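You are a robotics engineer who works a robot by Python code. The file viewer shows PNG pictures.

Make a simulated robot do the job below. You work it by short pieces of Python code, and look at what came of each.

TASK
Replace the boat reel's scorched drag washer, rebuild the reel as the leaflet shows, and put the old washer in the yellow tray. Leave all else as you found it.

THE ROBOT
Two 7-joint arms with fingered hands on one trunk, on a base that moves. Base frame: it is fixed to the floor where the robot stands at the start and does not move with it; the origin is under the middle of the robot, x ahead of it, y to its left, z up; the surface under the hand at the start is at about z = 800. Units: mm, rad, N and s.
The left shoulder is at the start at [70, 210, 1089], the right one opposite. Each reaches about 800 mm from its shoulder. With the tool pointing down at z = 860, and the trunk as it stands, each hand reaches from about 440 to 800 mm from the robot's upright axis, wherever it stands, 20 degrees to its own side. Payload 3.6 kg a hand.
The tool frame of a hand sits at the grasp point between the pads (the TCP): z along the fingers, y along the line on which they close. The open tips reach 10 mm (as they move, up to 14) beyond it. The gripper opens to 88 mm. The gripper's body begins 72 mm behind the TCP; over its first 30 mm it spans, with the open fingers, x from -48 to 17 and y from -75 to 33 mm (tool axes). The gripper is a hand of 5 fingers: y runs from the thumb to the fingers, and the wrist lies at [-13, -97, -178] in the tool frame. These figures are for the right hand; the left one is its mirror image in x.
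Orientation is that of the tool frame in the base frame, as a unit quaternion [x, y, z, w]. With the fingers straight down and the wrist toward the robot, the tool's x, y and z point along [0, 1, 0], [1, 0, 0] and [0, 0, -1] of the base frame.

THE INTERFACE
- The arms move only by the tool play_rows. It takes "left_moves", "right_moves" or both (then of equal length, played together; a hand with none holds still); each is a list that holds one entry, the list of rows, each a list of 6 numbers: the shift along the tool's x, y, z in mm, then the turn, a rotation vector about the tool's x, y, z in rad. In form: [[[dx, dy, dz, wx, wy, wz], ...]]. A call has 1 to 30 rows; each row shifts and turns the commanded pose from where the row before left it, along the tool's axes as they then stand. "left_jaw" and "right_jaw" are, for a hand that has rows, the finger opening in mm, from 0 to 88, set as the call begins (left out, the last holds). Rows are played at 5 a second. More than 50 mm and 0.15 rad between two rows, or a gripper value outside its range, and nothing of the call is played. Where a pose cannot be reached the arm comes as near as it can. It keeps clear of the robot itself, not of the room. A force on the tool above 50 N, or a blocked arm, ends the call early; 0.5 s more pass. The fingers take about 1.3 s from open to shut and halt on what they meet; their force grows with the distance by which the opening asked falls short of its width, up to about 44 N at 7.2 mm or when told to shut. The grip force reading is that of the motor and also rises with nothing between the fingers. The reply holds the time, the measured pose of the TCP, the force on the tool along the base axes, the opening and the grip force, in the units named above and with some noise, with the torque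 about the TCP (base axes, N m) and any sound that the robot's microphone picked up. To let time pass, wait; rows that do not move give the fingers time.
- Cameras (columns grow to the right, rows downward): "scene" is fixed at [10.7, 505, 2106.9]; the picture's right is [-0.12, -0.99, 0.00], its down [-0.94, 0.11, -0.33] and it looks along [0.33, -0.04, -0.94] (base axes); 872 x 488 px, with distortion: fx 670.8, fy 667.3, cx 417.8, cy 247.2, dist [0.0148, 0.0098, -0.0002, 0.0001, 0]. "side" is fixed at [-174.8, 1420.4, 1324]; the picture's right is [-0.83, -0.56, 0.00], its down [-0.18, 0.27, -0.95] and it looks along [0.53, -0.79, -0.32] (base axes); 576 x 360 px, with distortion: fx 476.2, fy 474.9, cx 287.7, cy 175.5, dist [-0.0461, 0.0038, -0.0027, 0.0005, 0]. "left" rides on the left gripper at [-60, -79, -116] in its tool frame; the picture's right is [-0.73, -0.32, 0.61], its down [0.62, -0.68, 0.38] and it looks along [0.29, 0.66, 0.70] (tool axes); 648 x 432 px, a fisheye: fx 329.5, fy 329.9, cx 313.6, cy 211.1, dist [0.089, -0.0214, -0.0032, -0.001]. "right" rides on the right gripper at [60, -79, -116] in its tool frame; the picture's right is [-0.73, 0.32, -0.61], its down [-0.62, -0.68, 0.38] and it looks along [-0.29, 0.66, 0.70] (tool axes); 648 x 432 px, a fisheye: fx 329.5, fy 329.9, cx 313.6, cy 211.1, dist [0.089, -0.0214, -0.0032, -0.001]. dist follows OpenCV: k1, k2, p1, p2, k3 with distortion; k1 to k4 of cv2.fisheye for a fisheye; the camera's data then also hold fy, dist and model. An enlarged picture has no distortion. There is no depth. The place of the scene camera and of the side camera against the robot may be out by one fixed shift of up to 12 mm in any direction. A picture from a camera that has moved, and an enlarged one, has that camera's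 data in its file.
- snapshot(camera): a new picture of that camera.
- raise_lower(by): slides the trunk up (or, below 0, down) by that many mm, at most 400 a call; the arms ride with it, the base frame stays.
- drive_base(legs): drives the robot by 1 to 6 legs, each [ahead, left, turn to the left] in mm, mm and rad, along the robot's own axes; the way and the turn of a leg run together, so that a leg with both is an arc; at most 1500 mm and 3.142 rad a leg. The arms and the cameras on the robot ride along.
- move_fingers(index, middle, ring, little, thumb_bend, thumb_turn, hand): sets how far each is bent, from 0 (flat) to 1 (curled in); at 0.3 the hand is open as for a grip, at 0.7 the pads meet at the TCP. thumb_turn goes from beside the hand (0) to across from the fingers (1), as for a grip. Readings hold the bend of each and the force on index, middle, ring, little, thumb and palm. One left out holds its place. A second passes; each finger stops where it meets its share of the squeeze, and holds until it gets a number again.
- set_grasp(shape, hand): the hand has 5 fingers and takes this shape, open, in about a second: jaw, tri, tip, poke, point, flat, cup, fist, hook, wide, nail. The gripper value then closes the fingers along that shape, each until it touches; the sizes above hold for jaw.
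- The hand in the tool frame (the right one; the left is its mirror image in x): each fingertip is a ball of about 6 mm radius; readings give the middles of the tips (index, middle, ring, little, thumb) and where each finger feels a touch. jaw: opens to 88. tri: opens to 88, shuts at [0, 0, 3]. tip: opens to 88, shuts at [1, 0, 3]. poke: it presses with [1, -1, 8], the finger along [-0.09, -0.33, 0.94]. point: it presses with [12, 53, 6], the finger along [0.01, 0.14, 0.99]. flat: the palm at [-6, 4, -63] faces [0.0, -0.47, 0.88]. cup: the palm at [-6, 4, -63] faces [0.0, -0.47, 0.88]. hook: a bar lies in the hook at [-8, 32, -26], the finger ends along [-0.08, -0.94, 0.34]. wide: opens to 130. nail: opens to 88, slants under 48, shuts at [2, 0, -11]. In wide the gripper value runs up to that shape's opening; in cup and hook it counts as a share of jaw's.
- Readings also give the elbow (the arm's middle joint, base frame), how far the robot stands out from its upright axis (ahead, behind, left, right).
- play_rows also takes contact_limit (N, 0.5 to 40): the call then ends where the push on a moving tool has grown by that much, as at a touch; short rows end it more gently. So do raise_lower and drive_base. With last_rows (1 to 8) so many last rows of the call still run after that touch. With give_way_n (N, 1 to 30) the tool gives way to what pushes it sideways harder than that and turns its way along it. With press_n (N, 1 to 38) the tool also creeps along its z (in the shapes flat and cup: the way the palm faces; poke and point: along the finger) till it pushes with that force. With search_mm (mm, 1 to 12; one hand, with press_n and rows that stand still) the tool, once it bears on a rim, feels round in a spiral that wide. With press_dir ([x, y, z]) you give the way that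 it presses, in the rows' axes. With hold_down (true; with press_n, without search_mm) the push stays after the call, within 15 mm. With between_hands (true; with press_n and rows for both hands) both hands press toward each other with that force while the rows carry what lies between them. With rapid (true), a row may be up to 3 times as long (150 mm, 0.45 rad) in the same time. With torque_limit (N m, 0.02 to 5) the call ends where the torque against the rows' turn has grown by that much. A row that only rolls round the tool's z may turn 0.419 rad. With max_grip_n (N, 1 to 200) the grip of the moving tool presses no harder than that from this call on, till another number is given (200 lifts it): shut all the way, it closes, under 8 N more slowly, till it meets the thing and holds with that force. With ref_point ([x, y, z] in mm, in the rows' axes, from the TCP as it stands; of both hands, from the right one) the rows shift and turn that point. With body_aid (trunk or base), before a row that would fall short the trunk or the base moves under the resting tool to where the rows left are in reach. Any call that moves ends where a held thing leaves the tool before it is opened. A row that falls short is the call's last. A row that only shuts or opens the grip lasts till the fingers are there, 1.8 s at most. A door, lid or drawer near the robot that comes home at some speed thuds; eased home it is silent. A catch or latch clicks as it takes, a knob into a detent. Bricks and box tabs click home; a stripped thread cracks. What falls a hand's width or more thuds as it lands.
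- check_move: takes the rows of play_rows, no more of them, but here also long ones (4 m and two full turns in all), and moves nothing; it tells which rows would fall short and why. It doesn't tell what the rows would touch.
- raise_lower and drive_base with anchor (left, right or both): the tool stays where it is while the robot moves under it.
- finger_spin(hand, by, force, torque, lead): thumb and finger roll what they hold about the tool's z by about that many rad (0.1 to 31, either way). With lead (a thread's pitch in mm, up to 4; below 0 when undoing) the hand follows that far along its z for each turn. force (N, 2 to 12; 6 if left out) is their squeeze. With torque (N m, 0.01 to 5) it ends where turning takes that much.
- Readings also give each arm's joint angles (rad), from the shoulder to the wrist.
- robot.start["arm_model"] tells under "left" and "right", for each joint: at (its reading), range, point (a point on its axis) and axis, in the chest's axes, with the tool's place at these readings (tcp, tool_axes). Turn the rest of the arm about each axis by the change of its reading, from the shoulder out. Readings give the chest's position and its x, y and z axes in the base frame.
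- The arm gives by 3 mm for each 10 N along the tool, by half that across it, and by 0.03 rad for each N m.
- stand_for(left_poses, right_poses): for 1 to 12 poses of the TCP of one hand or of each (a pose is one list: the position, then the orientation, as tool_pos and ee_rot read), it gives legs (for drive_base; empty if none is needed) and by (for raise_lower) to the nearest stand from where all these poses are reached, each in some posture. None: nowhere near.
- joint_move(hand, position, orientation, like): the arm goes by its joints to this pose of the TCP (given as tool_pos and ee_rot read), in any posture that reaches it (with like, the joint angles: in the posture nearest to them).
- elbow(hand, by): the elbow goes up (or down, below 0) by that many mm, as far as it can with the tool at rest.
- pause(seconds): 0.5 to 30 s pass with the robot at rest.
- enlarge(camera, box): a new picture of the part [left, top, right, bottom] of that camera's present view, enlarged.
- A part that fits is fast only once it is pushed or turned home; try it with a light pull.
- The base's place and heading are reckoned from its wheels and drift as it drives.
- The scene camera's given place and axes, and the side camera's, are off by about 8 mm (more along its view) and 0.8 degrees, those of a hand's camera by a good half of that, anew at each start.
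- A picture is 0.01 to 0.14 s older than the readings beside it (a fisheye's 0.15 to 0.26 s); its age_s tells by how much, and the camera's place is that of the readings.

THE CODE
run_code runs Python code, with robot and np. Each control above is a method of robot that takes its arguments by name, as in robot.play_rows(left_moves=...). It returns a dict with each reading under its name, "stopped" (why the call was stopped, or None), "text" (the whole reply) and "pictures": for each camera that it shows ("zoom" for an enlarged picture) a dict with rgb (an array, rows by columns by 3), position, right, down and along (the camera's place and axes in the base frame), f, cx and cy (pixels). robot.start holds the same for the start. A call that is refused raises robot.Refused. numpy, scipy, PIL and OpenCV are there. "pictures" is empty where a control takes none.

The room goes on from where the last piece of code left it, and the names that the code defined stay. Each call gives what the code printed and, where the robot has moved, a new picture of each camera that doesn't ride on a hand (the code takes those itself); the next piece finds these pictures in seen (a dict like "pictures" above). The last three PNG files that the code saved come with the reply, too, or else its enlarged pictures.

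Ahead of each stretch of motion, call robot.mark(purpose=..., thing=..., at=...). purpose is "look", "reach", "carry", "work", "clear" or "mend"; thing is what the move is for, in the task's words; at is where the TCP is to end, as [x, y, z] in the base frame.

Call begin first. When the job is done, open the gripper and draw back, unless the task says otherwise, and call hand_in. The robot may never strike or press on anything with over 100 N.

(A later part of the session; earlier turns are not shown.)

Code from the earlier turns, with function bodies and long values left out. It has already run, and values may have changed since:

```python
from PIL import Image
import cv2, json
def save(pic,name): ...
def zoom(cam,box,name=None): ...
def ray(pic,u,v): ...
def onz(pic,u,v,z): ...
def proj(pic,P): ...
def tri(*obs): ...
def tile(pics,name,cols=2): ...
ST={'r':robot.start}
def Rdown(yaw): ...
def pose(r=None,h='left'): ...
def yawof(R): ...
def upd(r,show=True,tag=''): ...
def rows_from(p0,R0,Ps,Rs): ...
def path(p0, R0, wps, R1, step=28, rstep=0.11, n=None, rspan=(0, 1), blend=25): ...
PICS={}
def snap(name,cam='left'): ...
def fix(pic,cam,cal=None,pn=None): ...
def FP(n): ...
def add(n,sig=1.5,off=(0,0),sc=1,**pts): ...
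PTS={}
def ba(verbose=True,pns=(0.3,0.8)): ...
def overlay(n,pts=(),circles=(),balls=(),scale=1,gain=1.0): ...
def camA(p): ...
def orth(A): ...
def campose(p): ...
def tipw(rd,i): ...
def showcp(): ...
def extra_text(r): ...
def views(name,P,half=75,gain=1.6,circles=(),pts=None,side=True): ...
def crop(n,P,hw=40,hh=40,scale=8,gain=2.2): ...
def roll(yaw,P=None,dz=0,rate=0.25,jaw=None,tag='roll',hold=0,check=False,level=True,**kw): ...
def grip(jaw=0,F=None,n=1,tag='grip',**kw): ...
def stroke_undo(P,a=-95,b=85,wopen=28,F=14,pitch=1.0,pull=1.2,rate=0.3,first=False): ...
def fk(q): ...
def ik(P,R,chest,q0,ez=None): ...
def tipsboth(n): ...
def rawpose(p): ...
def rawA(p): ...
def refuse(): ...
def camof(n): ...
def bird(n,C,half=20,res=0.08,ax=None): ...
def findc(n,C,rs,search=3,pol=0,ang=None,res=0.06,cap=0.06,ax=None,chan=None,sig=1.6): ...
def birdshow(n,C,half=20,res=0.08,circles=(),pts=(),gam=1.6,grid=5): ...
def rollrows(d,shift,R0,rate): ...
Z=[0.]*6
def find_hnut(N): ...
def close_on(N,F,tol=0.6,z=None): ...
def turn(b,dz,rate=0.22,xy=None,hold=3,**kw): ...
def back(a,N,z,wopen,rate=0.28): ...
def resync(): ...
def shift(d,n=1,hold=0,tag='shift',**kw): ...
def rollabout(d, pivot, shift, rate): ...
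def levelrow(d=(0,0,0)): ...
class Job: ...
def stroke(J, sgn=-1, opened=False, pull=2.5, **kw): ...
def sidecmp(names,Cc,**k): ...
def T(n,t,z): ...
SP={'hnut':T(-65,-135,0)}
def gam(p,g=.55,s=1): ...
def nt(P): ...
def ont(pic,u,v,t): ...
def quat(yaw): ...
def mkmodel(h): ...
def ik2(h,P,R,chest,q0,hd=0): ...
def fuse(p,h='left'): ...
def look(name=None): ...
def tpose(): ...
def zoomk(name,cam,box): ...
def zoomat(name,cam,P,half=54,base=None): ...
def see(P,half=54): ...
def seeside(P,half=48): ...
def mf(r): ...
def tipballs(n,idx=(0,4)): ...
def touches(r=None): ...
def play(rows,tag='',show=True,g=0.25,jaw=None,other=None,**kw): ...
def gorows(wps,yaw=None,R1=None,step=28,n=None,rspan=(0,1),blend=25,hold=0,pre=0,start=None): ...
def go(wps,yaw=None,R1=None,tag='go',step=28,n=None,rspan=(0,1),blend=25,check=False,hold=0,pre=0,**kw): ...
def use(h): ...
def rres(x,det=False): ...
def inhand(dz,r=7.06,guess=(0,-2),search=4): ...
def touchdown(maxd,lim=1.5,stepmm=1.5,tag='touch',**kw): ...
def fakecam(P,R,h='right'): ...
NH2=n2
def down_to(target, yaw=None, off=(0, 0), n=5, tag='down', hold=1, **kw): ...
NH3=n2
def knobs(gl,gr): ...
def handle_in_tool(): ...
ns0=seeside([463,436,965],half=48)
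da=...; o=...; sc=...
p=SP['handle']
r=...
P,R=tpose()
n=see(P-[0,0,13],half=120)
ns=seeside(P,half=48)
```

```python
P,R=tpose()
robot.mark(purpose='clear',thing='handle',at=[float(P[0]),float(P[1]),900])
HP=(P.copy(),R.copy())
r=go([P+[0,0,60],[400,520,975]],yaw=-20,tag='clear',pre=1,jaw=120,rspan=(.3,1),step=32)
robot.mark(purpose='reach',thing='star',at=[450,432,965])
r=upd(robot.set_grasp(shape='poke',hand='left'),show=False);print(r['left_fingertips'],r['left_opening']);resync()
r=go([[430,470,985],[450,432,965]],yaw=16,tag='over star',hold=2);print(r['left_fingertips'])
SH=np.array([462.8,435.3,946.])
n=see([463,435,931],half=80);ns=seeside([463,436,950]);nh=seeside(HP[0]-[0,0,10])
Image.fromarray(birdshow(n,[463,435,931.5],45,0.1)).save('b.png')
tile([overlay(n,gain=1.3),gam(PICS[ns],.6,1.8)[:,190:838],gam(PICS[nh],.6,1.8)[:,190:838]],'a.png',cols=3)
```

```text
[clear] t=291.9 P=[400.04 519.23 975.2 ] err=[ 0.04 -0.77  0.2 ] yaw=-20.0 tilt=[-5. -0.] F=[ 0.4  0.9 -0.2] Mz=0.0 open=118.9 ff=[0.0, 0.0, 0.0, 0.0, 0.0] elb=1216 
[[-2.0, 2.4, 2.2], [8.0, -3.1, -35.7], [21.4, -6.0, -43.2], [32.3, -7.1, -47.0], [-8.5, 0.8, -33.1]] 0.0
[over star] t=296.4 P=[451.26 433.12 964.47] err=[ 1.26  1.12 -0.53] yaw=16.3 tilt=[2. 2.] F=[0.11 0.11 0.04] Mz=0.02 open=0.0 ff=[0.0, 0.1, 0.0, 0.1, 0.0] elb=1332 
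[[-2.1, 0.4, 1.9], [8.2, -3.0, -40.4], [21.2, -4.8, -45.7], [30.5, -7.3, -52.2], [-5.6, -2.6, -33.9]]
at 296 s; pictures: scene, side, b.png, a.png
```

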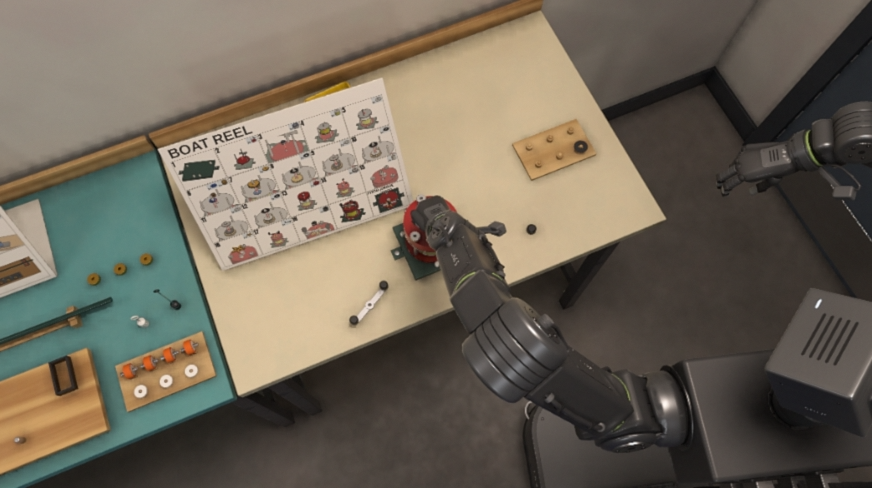

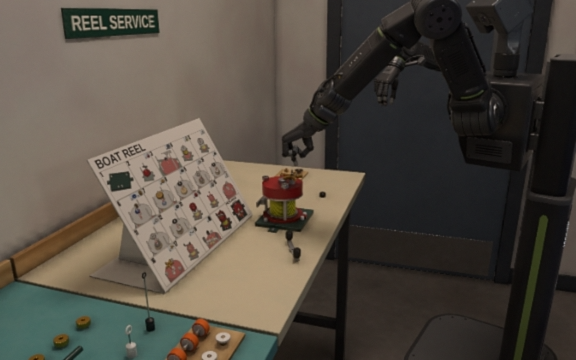

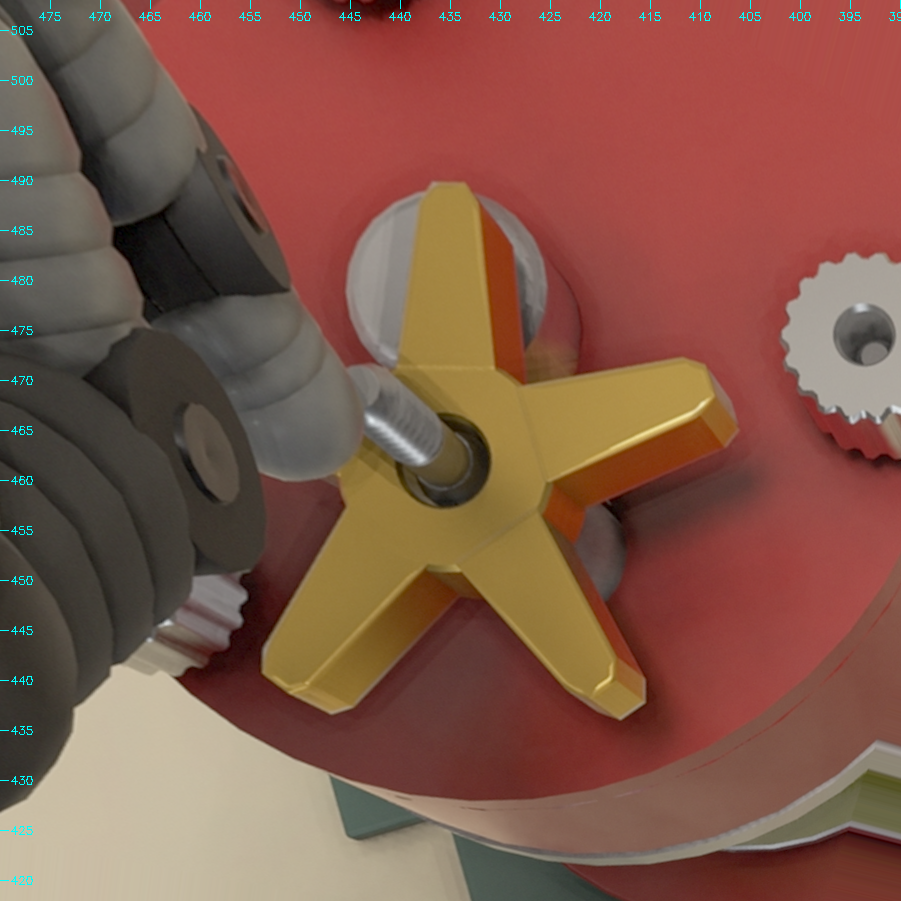

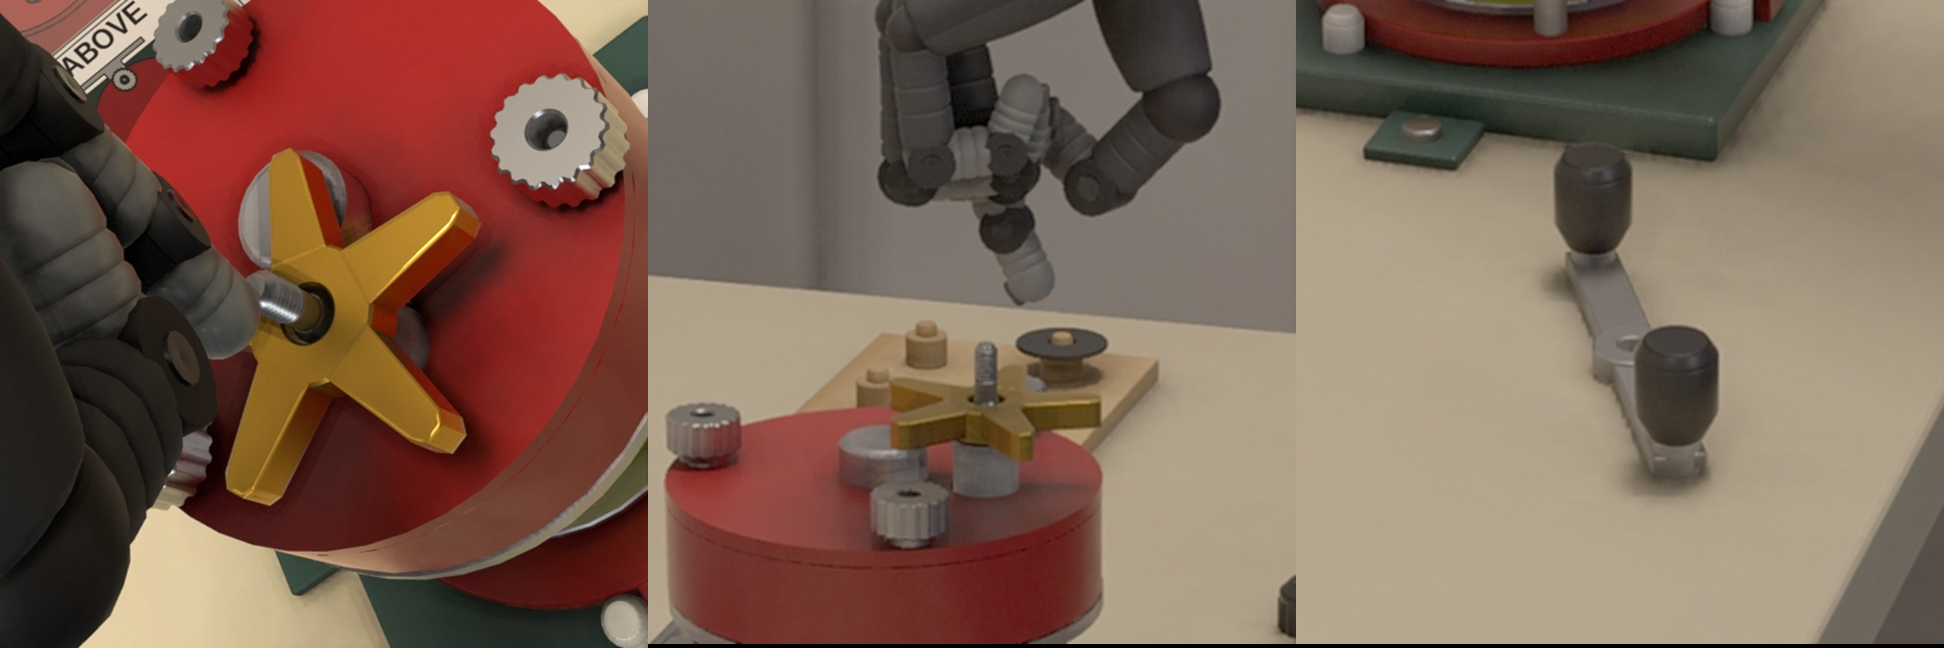

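```python
print(ST['r']['left_joint angles'])
SC=findc(n,[462.2,435.4,931.5],np.arange(4.2,5.1,.2),search=2);print(SC);SC=SC[0]
zoomat('Dstar0','side',[463,436,935],half=48)
r=upd(robot.move_fingers(thumb_bend=0.05,hand='left'),show=False);print(r['left_fingertips'],r['left_shape']);resync()
if r['left_elbow'][2]>1280:
    r=upd(robot.elbow(hand='left',by=-130),show=False);print(r['left_joint angles'],r['left_elbow']);resync()
R16=Rdown(np.radians(16));TIPO=np.array([-2,0.8,2.0])
def starpt(ang,z,rad=23): return np.array([SC[0]+rad*np.cos(np.radians(ang)),SC[1]+rad*np.sin(np.radians(ang)),z])-R16@TIPO
robot.mark(purpose='reach',thing='star',at=list(map(float,starpt(180,929))))
r=go([starpt(180,950),starpt(180,929)],yaw=16,tag='into gap',step=12,hold=1,blend=8);print(touches())
def circle(a0,a1,z0,z1,per=24,rad=23,hold=0,**kw):
    n=int(np.ceil(abs(a1-a0)/per));c,Q=ST['cmd']
    Ps=[starpt(a,z,rad) for a,z in zip(np.linspace(a0,a1,n+1)[1:],np.linspace(z0,z1,n+1)[1:])]
    return play(rows_from(c,Q,Ps,[R16]*n)+[Z]*hold,tag='circle',g=0.1,**kw)
robot.mark(purpose='work',thing='star',at=list(map(float,starpt(300,929.3))))
if not r['stopped']: r=circle(180,300,929,929.3,per=12,contact_limit=4.5,hold=1);print(touches())
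n=see([463,435,931],half=80);zoomat('Dstar1','side',[463,436,935],half=48)
tile([overlay(n,gain=1.3),gam(PICS['Dstar1'],.6,1.8)[:,190:838]],'a.png')
```

```text
[-0.155, 2.569, -0.426, 2.08, 1.656, -0.19, 1.0]
(array([461.97, 435.75, 931.5 ]), np.float64(4.8), 0.81)
[[-2.1, 0.4, 1.9], [8.2, -3.0, -40.4], [21.2, -4.8, -45.7], [30.5, -7.3, -52.2], [-4.0, -5.3, -27.0]] fingers
[0.171, 1.972, -0.271, 2.079, 1.361, -0.846, 0.92] [77.5, 496.8, 1206.4]
[into gap] t=301.2 P=[436.38 436.1  931.66] err=[-1.27 -1.35  0.66] yaw=15.7 tilt=[2. 2.] F=[ 0.   0.2 -1.2] Mz=-0.02 open=10.4 ff=[0.0, 0.0, 0.1, 0.0, 0.0] elb=1204 
[None, None, None, None, None]
[circle] t=302.5 P=[437.25 430.43 931.36] err=[-34.9   12.9    0.06] yaw=15.8 tilt=[-0.  3.] F=[-1.4  3.2 -0.2] Mz=-0.02 open=21.8 ff=[2.5, 0.0, 0.1, 0.1, 0.1] elb=1198 ["stopped in row 4 (left hand): the force on the tool changed by as much as was asked; the commanded pose now lies on the row's line, as far along as the tool got"]
[[-6.3, 5.3, -0.5], None, None, None, None]
at 303 s; pictures: scene, side, a.png
```

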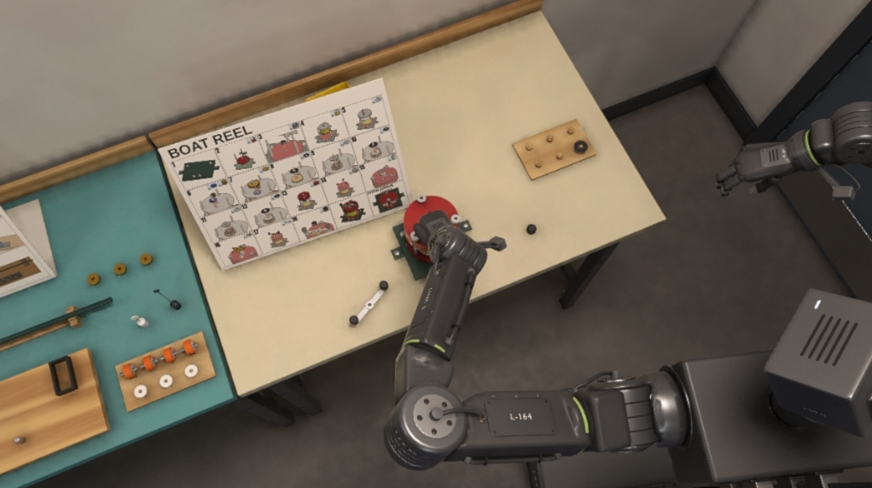

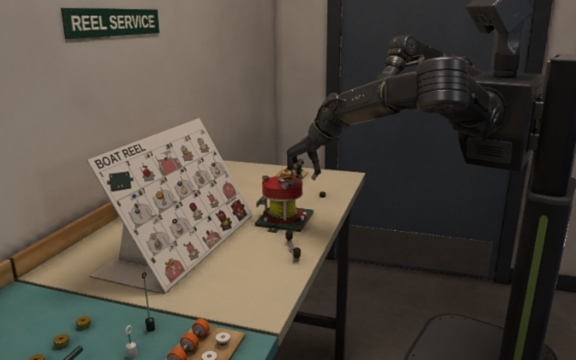

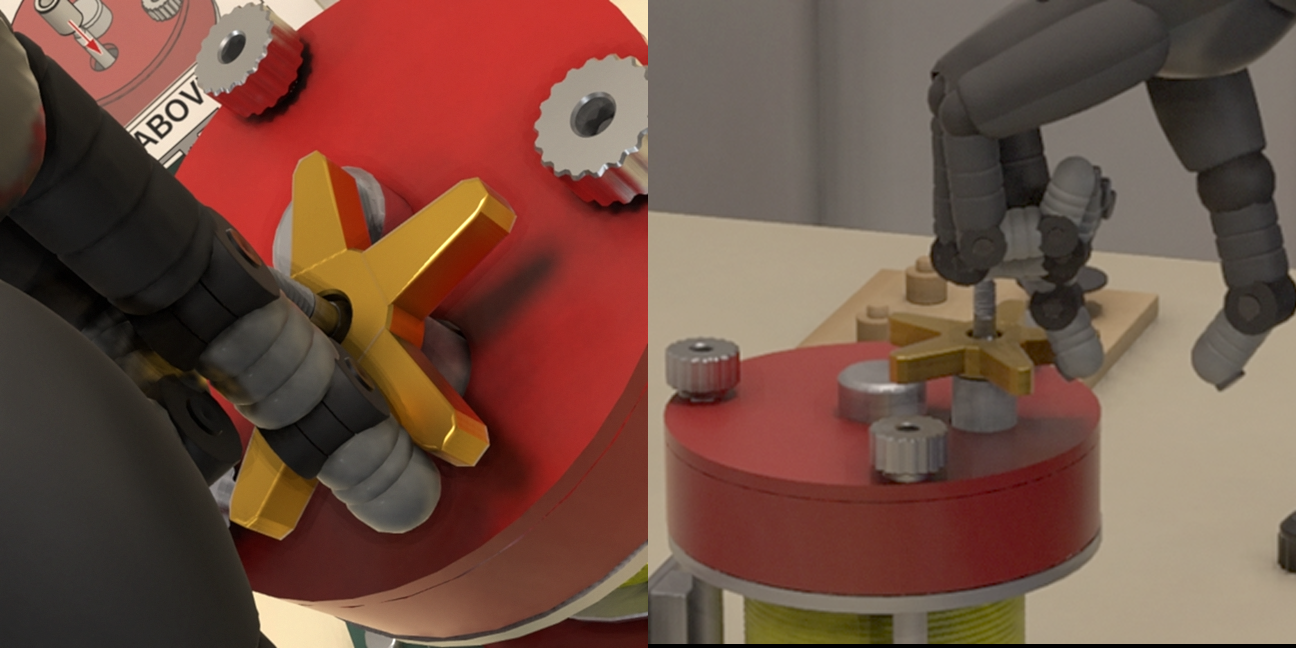

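```python
def starfit(n,C0,a0=None):
    c=findc(n,C0,[4.7],search=2.5)
    im=bird(n,c[0],30,0.1);g=np.log((im[...,1]+8)/(im[...,2]+8))*(im[...,1]>0.55*im[...,0]);m=300
    L=cv2.GaussianBlur(np.log(im+10),(0,0),1.3);gy,gx=np.gradient(L,axis=(0,1))
    from scipy.ndimage import map_coordinates as mc
    best=[]
    for a in np.arange(0,72,.5):
        sc=0
        for k in range(5):
            th=np.radians(a+72*k);u=np.array([np.cos(th),np.sin(th)]);v=np.array([-u[1],u[0]]);s=np.arange(11,25,.7);w=4.75-(s-9)*0.115
            for sg in(-1,1):
                p=s[:,None]*u+sg*w[:,None]*v;I=m-p[:,0]/.1;J=m-p[:,1]/.1
                d=np.stack([mc(gy[...,j],[I,J],order=1)*v[0]+mc(gx[...,j],[I,J],order=1)*v[1] for j in range(3)],-1)
                pi=s[:,None]*u+sg*(w[:,None]-1.2)*v;ins=mc(g,[m-pi[:,0]/.1,m-pi[:,1]/.1],order=1)>0.5
                sc+=(np.tanh(np.sqrt((d**2).mean(-1))/.04)*ins).mean()
        best.append((sc,a))
    sc,a=max(best);return c[0],a,c[2],round(sc,1)
def starshow(n,c,a):
    return birdshow(n,c,36,0.11,circles=[(c,4.7)],pts=[c+r*np.array([np.cos(np.radians(a+72*k)),np.sin(np.radians(a+72*k)),0]) for k in range(5) for r in(15,27.5)])
robot.mark(purpose='reach',thing='star',at=[466,436,962])
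P,R=tpose()
r=go([P+[0,3,22],[462,436,966]],yaw=2,tag='out',step=14,blend=10)
r=upd(robot.set_grasp(shape='tri',hand='left'),show=False);resync()
r=go([[466,436,958]],yaw=2,tag='over',jaw=52,max_grip_n=12,hold=3,n=2);print(r['left_fingertips'])
n=see([463,435,931],half=80);c,a,s1,s2=starfit(n,SC);print(c,a,s1,s2)
Image.fromarray(starshow(n,c,a)).save('a.png')
```

```text
[out] t=304.3 P=[461.65 434.34 966.05] err=[-0.35 -1.66  0.05] yaw=1.9 tilt=[-2. -7.] F=[-0.3 -0.2  0.3] Mz=0.03 open=37.2 ff=[0.0, 0.0, 0.0, 0.0, 0.1] elb=1189 
[over] t=307.3 P=[466.2  436.66 958.16] err=[0.2  0.66 0.16] yaw=2.0 tilt=[-1.  1.] F=[0.07 0.09 0.1 ] Mz=-0.01 open=51.3 ff=[0.0, 0.0, 0.0, 0.0, 0.0] elb=1184 
[[-6.6, 31.3, 2.6], [6.5, 32.6, 3.5], [21.2, -4.8, -45.7], [30.5, -7.3, -52.2], [-0.2, -32.6, 2.6]]
[463.35 435.26 931.5 ] 71.0 0.76 7.4
at 307 s; pictures: scene, side, a.png
```

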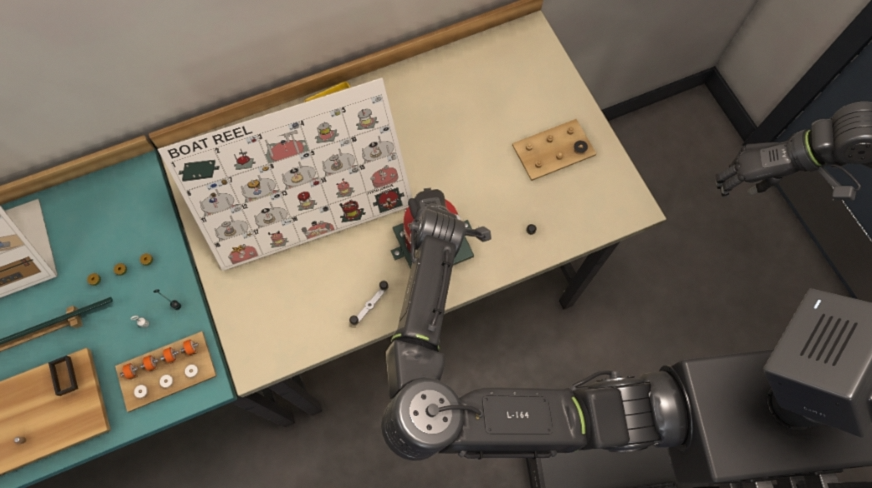

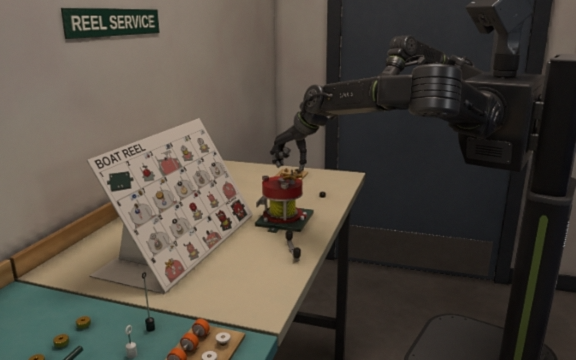

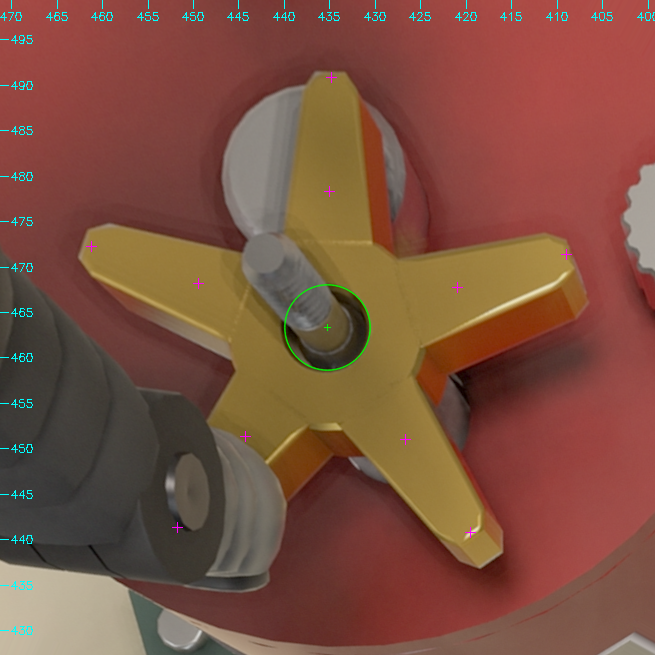

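```python
SC=c.copy();print(tri((FP(n),*proj(FP(n),[[471,441.5,931.5]])[0]),(FP(NH2),930-648,284)))
robot.mark(purpose='reach',thing='star',at=[467.3,435,932.2])
r=down_to([SC[0],SC[1],932.2],yaw=-1,off=(0.2,-4.5),hold=1)
r=play([Z,Z,Z],tag='close',jaw=0,max_grip_n=12,g=0);print(touches(),r['left_fingertips'],r['left_grip_force'])
n=see([463,435,931],half=80);ns=seeside([463,436,940])
tile([overlay(n,gain=1.3),gam(PICS[ns],.6,1.8)[:,190:838]],'a.png')
```

```text
(array([463.12, 434.9 , 945.26]), [0.13, 0.13])
[down] t=308.7 P=[467.7  434.63 931.24] err=[-0.04 -0.   -0.87] yaw=-0.7 tilt=[ 3. -2.] F=[1.2 0.1 0.1] Mz=-0.03 open=51.5 ff=[0.0, 0.1, 0.1, 0.1, 0.1] elb=1171 
[close] t=310.8 P=[465.74 434.91 930.59] err=[-1.99  0.28 -1.3 ] yaw=-0.8 tilt=[1. 1.] F=[-1.11 -0.21 -0.06] Mz=-0.04 open=24.9 ff=[4.2, 2.9, 0.0, 0.0, 9.9] elb=1171 
[[-4.2, 16.3, 3.2], [3.6, 16.3, 1.8], None, None, [-0.8, -14.8, 1.7]] [[-7.9, 17.7, 2.3], [8.5, 15.7, 3.1], [21.0, -6.0, -50.7], [30.4, -6.8, -56.3], [-0.2, -17.0, 2.7]] 12.6
at 311 s; pictures: scene, side, a.png
```

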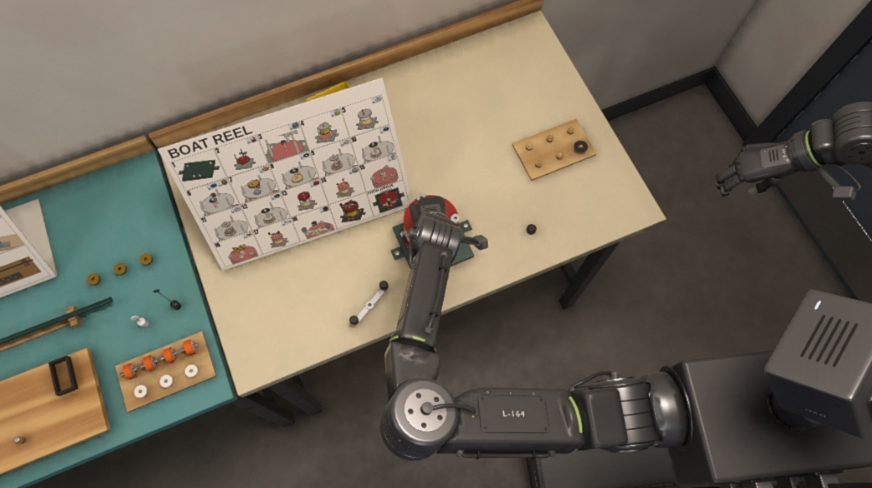

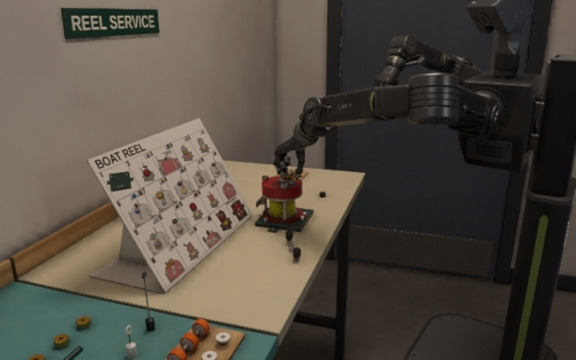

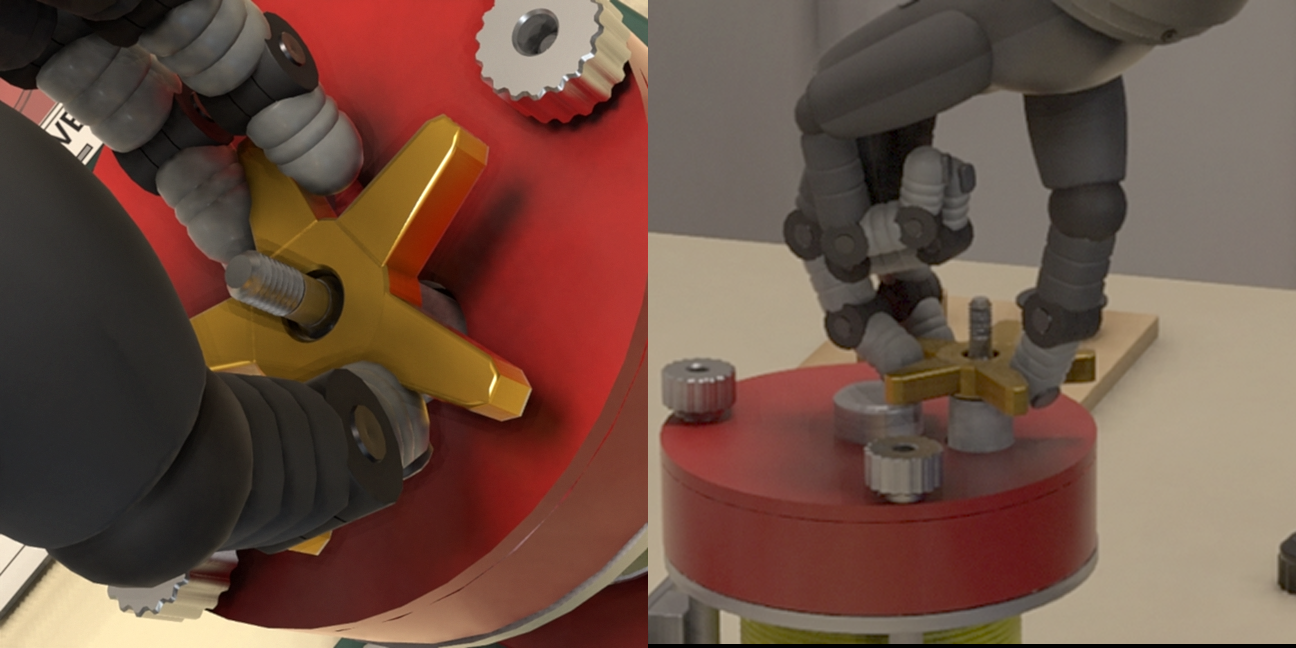

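```python
c,a,s1,s2=starfit(n,SC);P,R=tpose();off=c-P;print(c,a,s1,R.T@off);SC=c.copy()
robot.mark(purpose='work',thing='star',at=list(map(float,P)))
cc,Q=ST['cmd'];piv=cc+off+[-0.7,0,0]
r=play(rollabout(np.radians(25),piv,[0,0,0.1],0.12)+[Z],tag='turn',g=0,torque_limit=0.5);print(touches(),r['left_moment'])
n=see([463,435,931],half=80);c,a,s1,s2=starfit(n,SC);print(c,a,s1,s2)
tile([overlay(n,gain=1.3),starshow(n,c,a)],'a.png')
```

```text
[464.01 435.63 931.5 ] 70.5 0.72 [ 0.69 -1.74 -0.91]
[turn] t=312.3 P=[467.36 433.53 932.05] err=[-0.44 -2.2   0.06] yaw=23.4 tilt=[-0. -3.] F=[-3.8 -4.  -0.2] Mz=-0.22 open=20.5 ff=[10.3, 4.2, 0.1, 0.0, 13.6] elb=1179 
[[-6.2, 17.5, 2.1], [6.1, 11.9, 1.8], None, None, [5.5, -13.0, 1.2]] [-0.01, -0.04, -0.22]
[466.38 437.97 931.5 ] 6.5 0.75 5.2
at 312 s; pictures: scene, side, a.png
```

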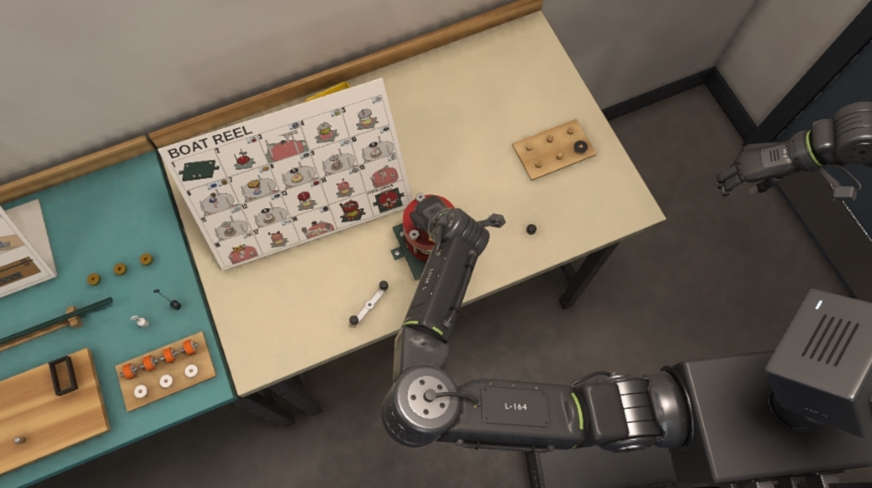

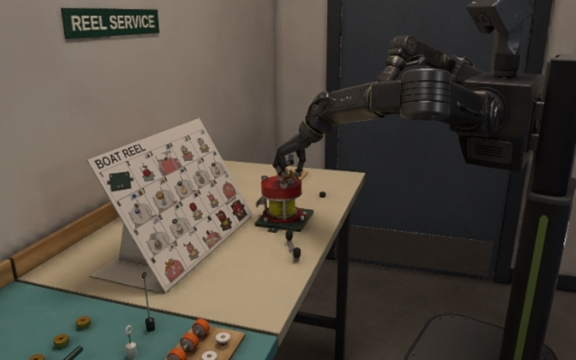

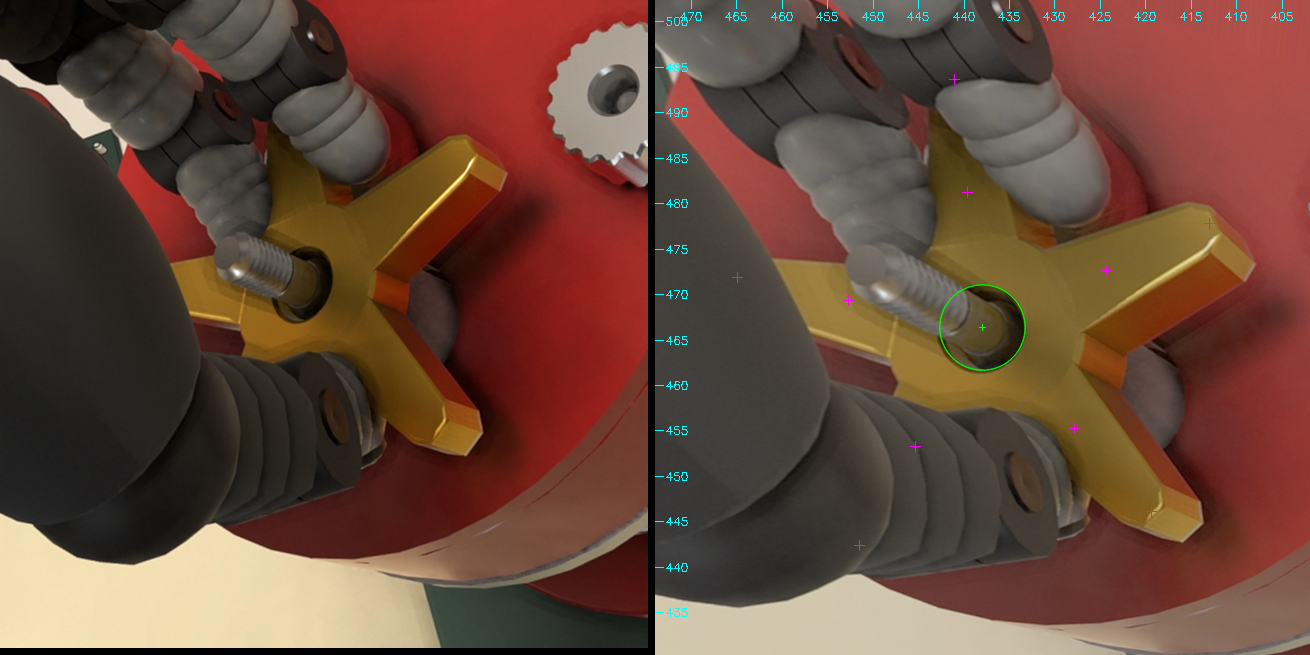

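```python
for k in['L0a','L1a','L4a','L10a',NH2,NH3]:
    print(k,starfit(k,[463,435.3,931.5])[1:] if False else '',end='')
ims=[]
for k in['L1a','L10a',NH2]:
    ims.append(birdshow(k,[463,435.3,931.5],36,0.12,pts=[np.array([463,435.3,931.5])+27*np.array([np.cos(np.radians(-1+72*j)),np.sin(np.radians(-1+72*j)),0]) for j in range(5)]))
tile(ims,'a.png',cols=3)
zoomk('D200','side',[240,150,330,240])
Image.fromarray(overlay('D200',pts=[PTS[k] for k in('farnut','lnut','pinL','pinR')],gain=1.8,scale=3)).save('b.png')
n=see(PTS['pinR'],half=70);Image.fromarray(overlay(n,gain=1.5)).save('c.png')
```

```text
L0a L1a L4a L10a L128 L133
at 312 s; pictures: a.png, b.png, c.png
```

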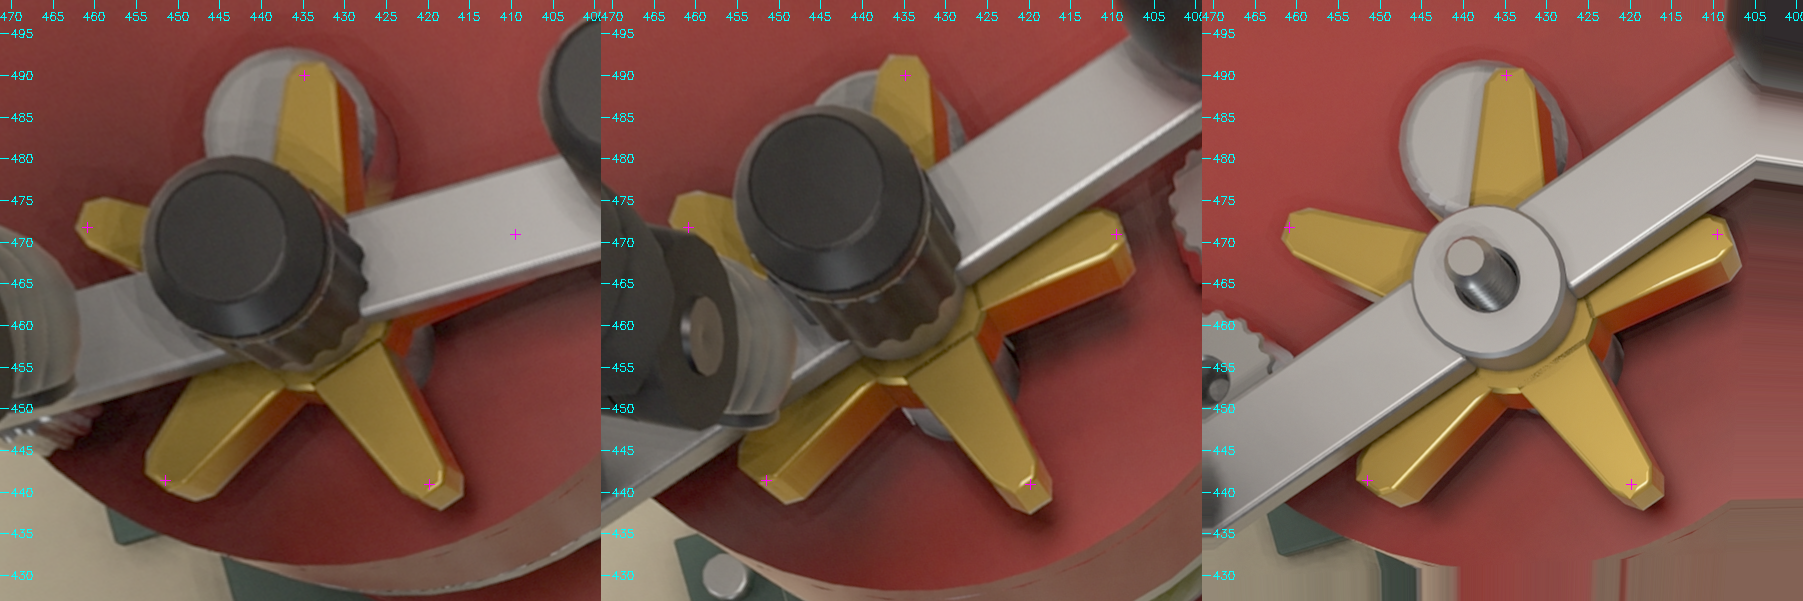

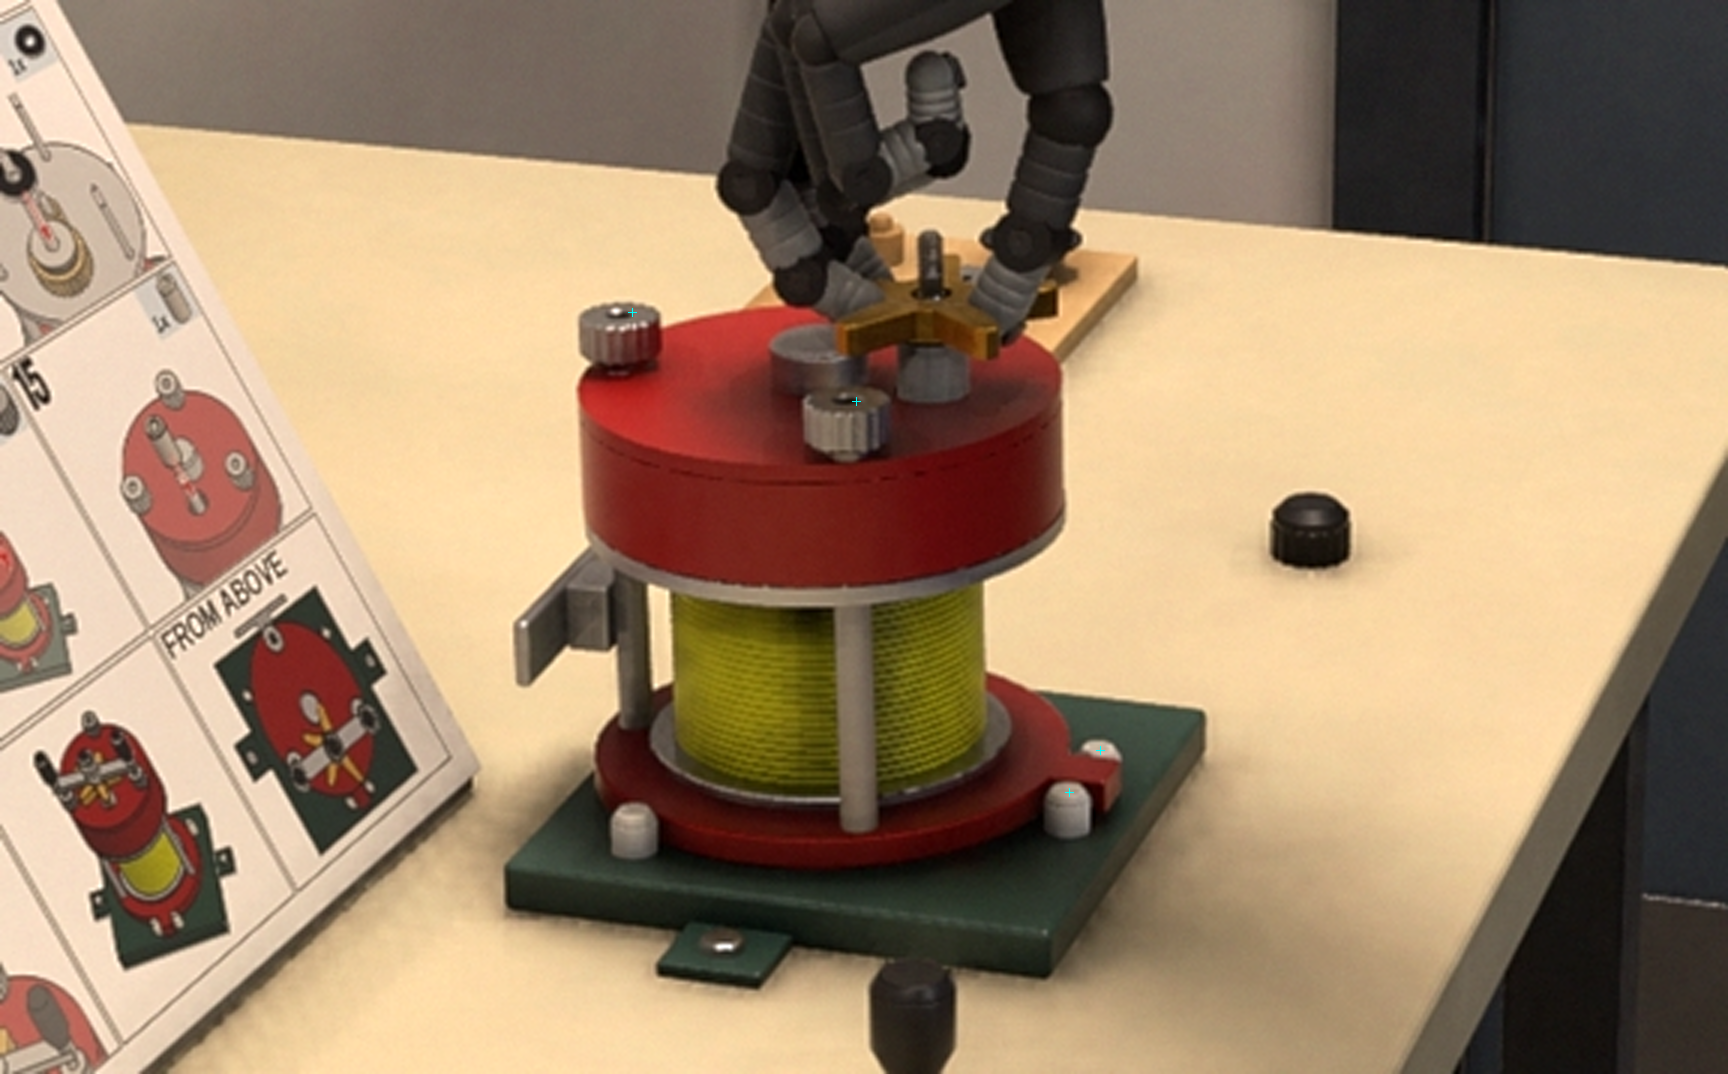

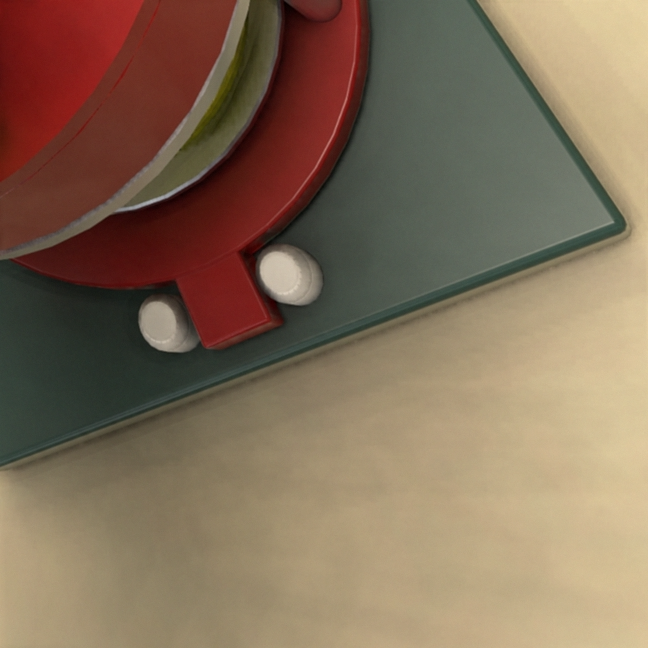

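```python
def starstep(deg,sh,tag='turn',**kw):
    P,R=tpose();cc,Q=ST['cmd']
    r=play(rollabout(np.radians(deg),cc+(SCn[0]-P),sh,0.12)+[Z,Z],tag=tag,g=0,**kw);print(touches(),r['left_moment'])
    n=see(SCn[0],half=80);c,a,s1,s2=starfit(n,SCn[0]);print('   star',c,a,s1,s2);SCn[0]=c
    return r,n,c,a
SCn=[c.copy()]
r,n,c,a=starstep(14,[-2.8,-2.8,0],torque_limit=0.35)
tile([overlay(n,gain=1.3),starshow(n,c,a)],'a.png')
```

```text
[turn] t=313.6 P=[464.83 433.51 931.45] err=[-1.22  0.22 -0.55] yaw=37.9 tilt=[ 5. -3.] F=[-4.87  0.07  0.22] Mz=0.01 open=18.7 ff=[6.8, 10.4, 0.0, 0.0, 12.4] elb=1192 
[[-3.7, 12.6, 2.8], [4.9, 12.9, 2.1], None, None, [1.4, -10.0, 2.3]] [-0.03, -0.05, 0.01]
   star [465.02 435.87 931.5 ] 33.5 0.75 4.3
at 314 s; pictures: scene, side, a.png
```

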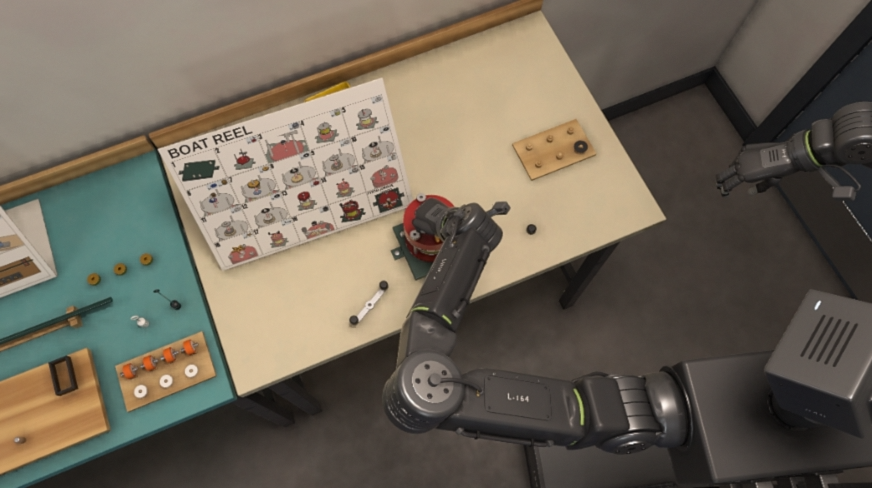

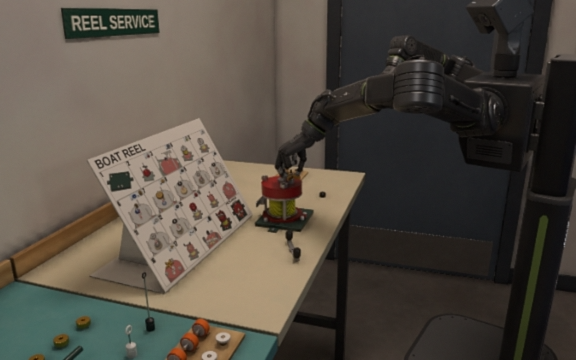

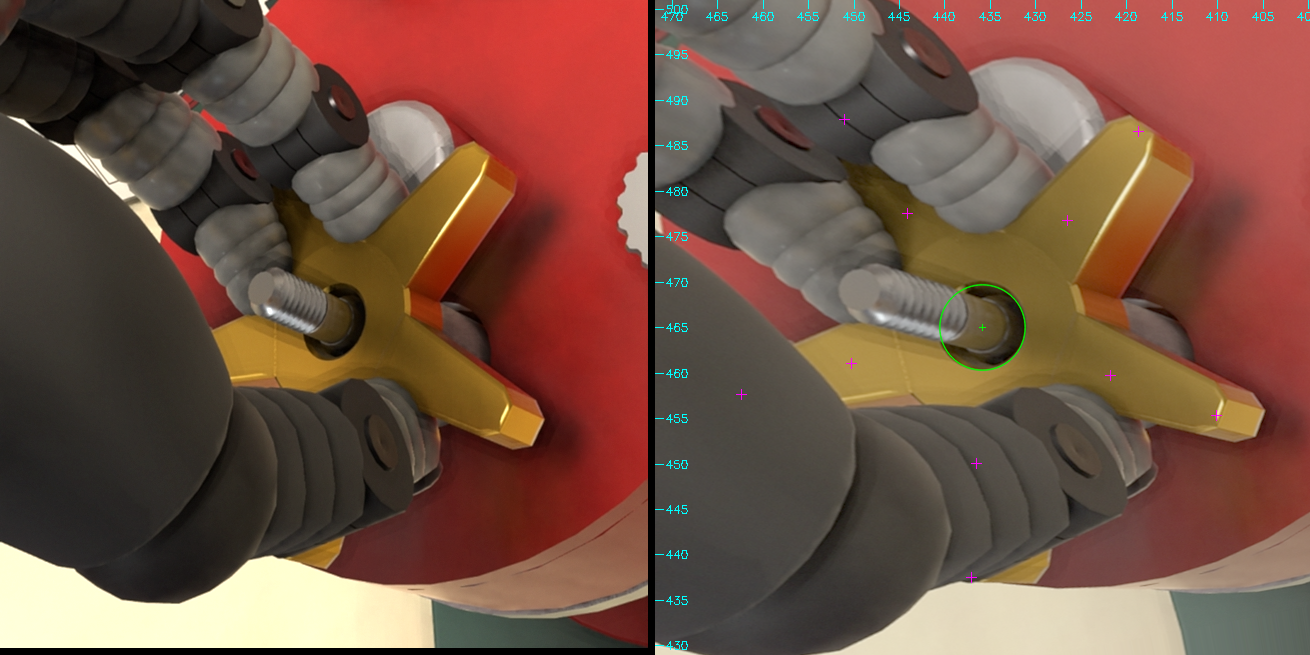

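```python
P,R=tpose()
robot.mark(purpose='reach',thing='star',at=[440,430,960])
r=go([P+[-1.5,0,12],P+[-8,-3,32]],yaw=25,tag='out',pre=1,jaw=42,step=14,blend=8,rspan=(.5,1))
r=upd(robot.set_grasp(shape='tip',hand='left'),show=False);resync();print(r['left_fingertips'],r['left_opening'])
TIPO=np.array(r['left_fingertips'][0]);TIPO[0]=-0.5
SC=np.array([463,435.3,931.6])
r=go([starpt(0,952)],yaw=16,tag='over gap',hold=2,step=20);print(r['left_fingertips'],r['left_joint angles'])
n=see(SC,half=80);c,a,s1,s2=starfit(n,SC);print(c,a,s1,s2)
zoomat('Dstar1','side',[463,436,935],half=48)
tile([starshow(n,c,a),gam(PICS['Dstar1'],.6,1.8)[:,190:838]],'a.png')
```

```text
[out] t=317.3 P=[458.23 429.2  963.31] err=[ 1.4  -1.31 -0.14] yaw=24.9 tilt=[ 4. -2.] F=[ 0.5  0.2 -0.5] Mz=-0.01 open=41.6 ff=[0.1, 0.1, 0.0, 0.2, 0.1] elb=1183 
[[-0.2, 48.7, 2.1], [7.9, -3.4, -36.5], [20.8, -5.4, -47.5], [30.5, -7.4, -52.1], [0.2, -50.3, 0.5]] 83.3
[over gap] t=319.4 P=[437.74 424.65 953.55] err=[-1.31  2.29 -0.55] yaw=16.3 tilt=[0. 4.] F=[-0.13  0.38 -0.13] Mz=0.01 open=83.0 ff=[0.0, 0.0, 0.1, 0.0, 0.0] elb=1191 
[[-0.2, 48.7, 2.1], [8.0, -2.6, -39.4], [20.8, -5.4, -47.5], [30.5, -7.4, -52.1], [0.2, -50.3, 0.5]] [0.29, 1.918, -0.367, 2.145, 1.29, -0.902, 0.956]
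[462.87 434.33 931.6 ] 32.5 0.76 8.0
at 319 s; pictures: scene, side, a.png
```

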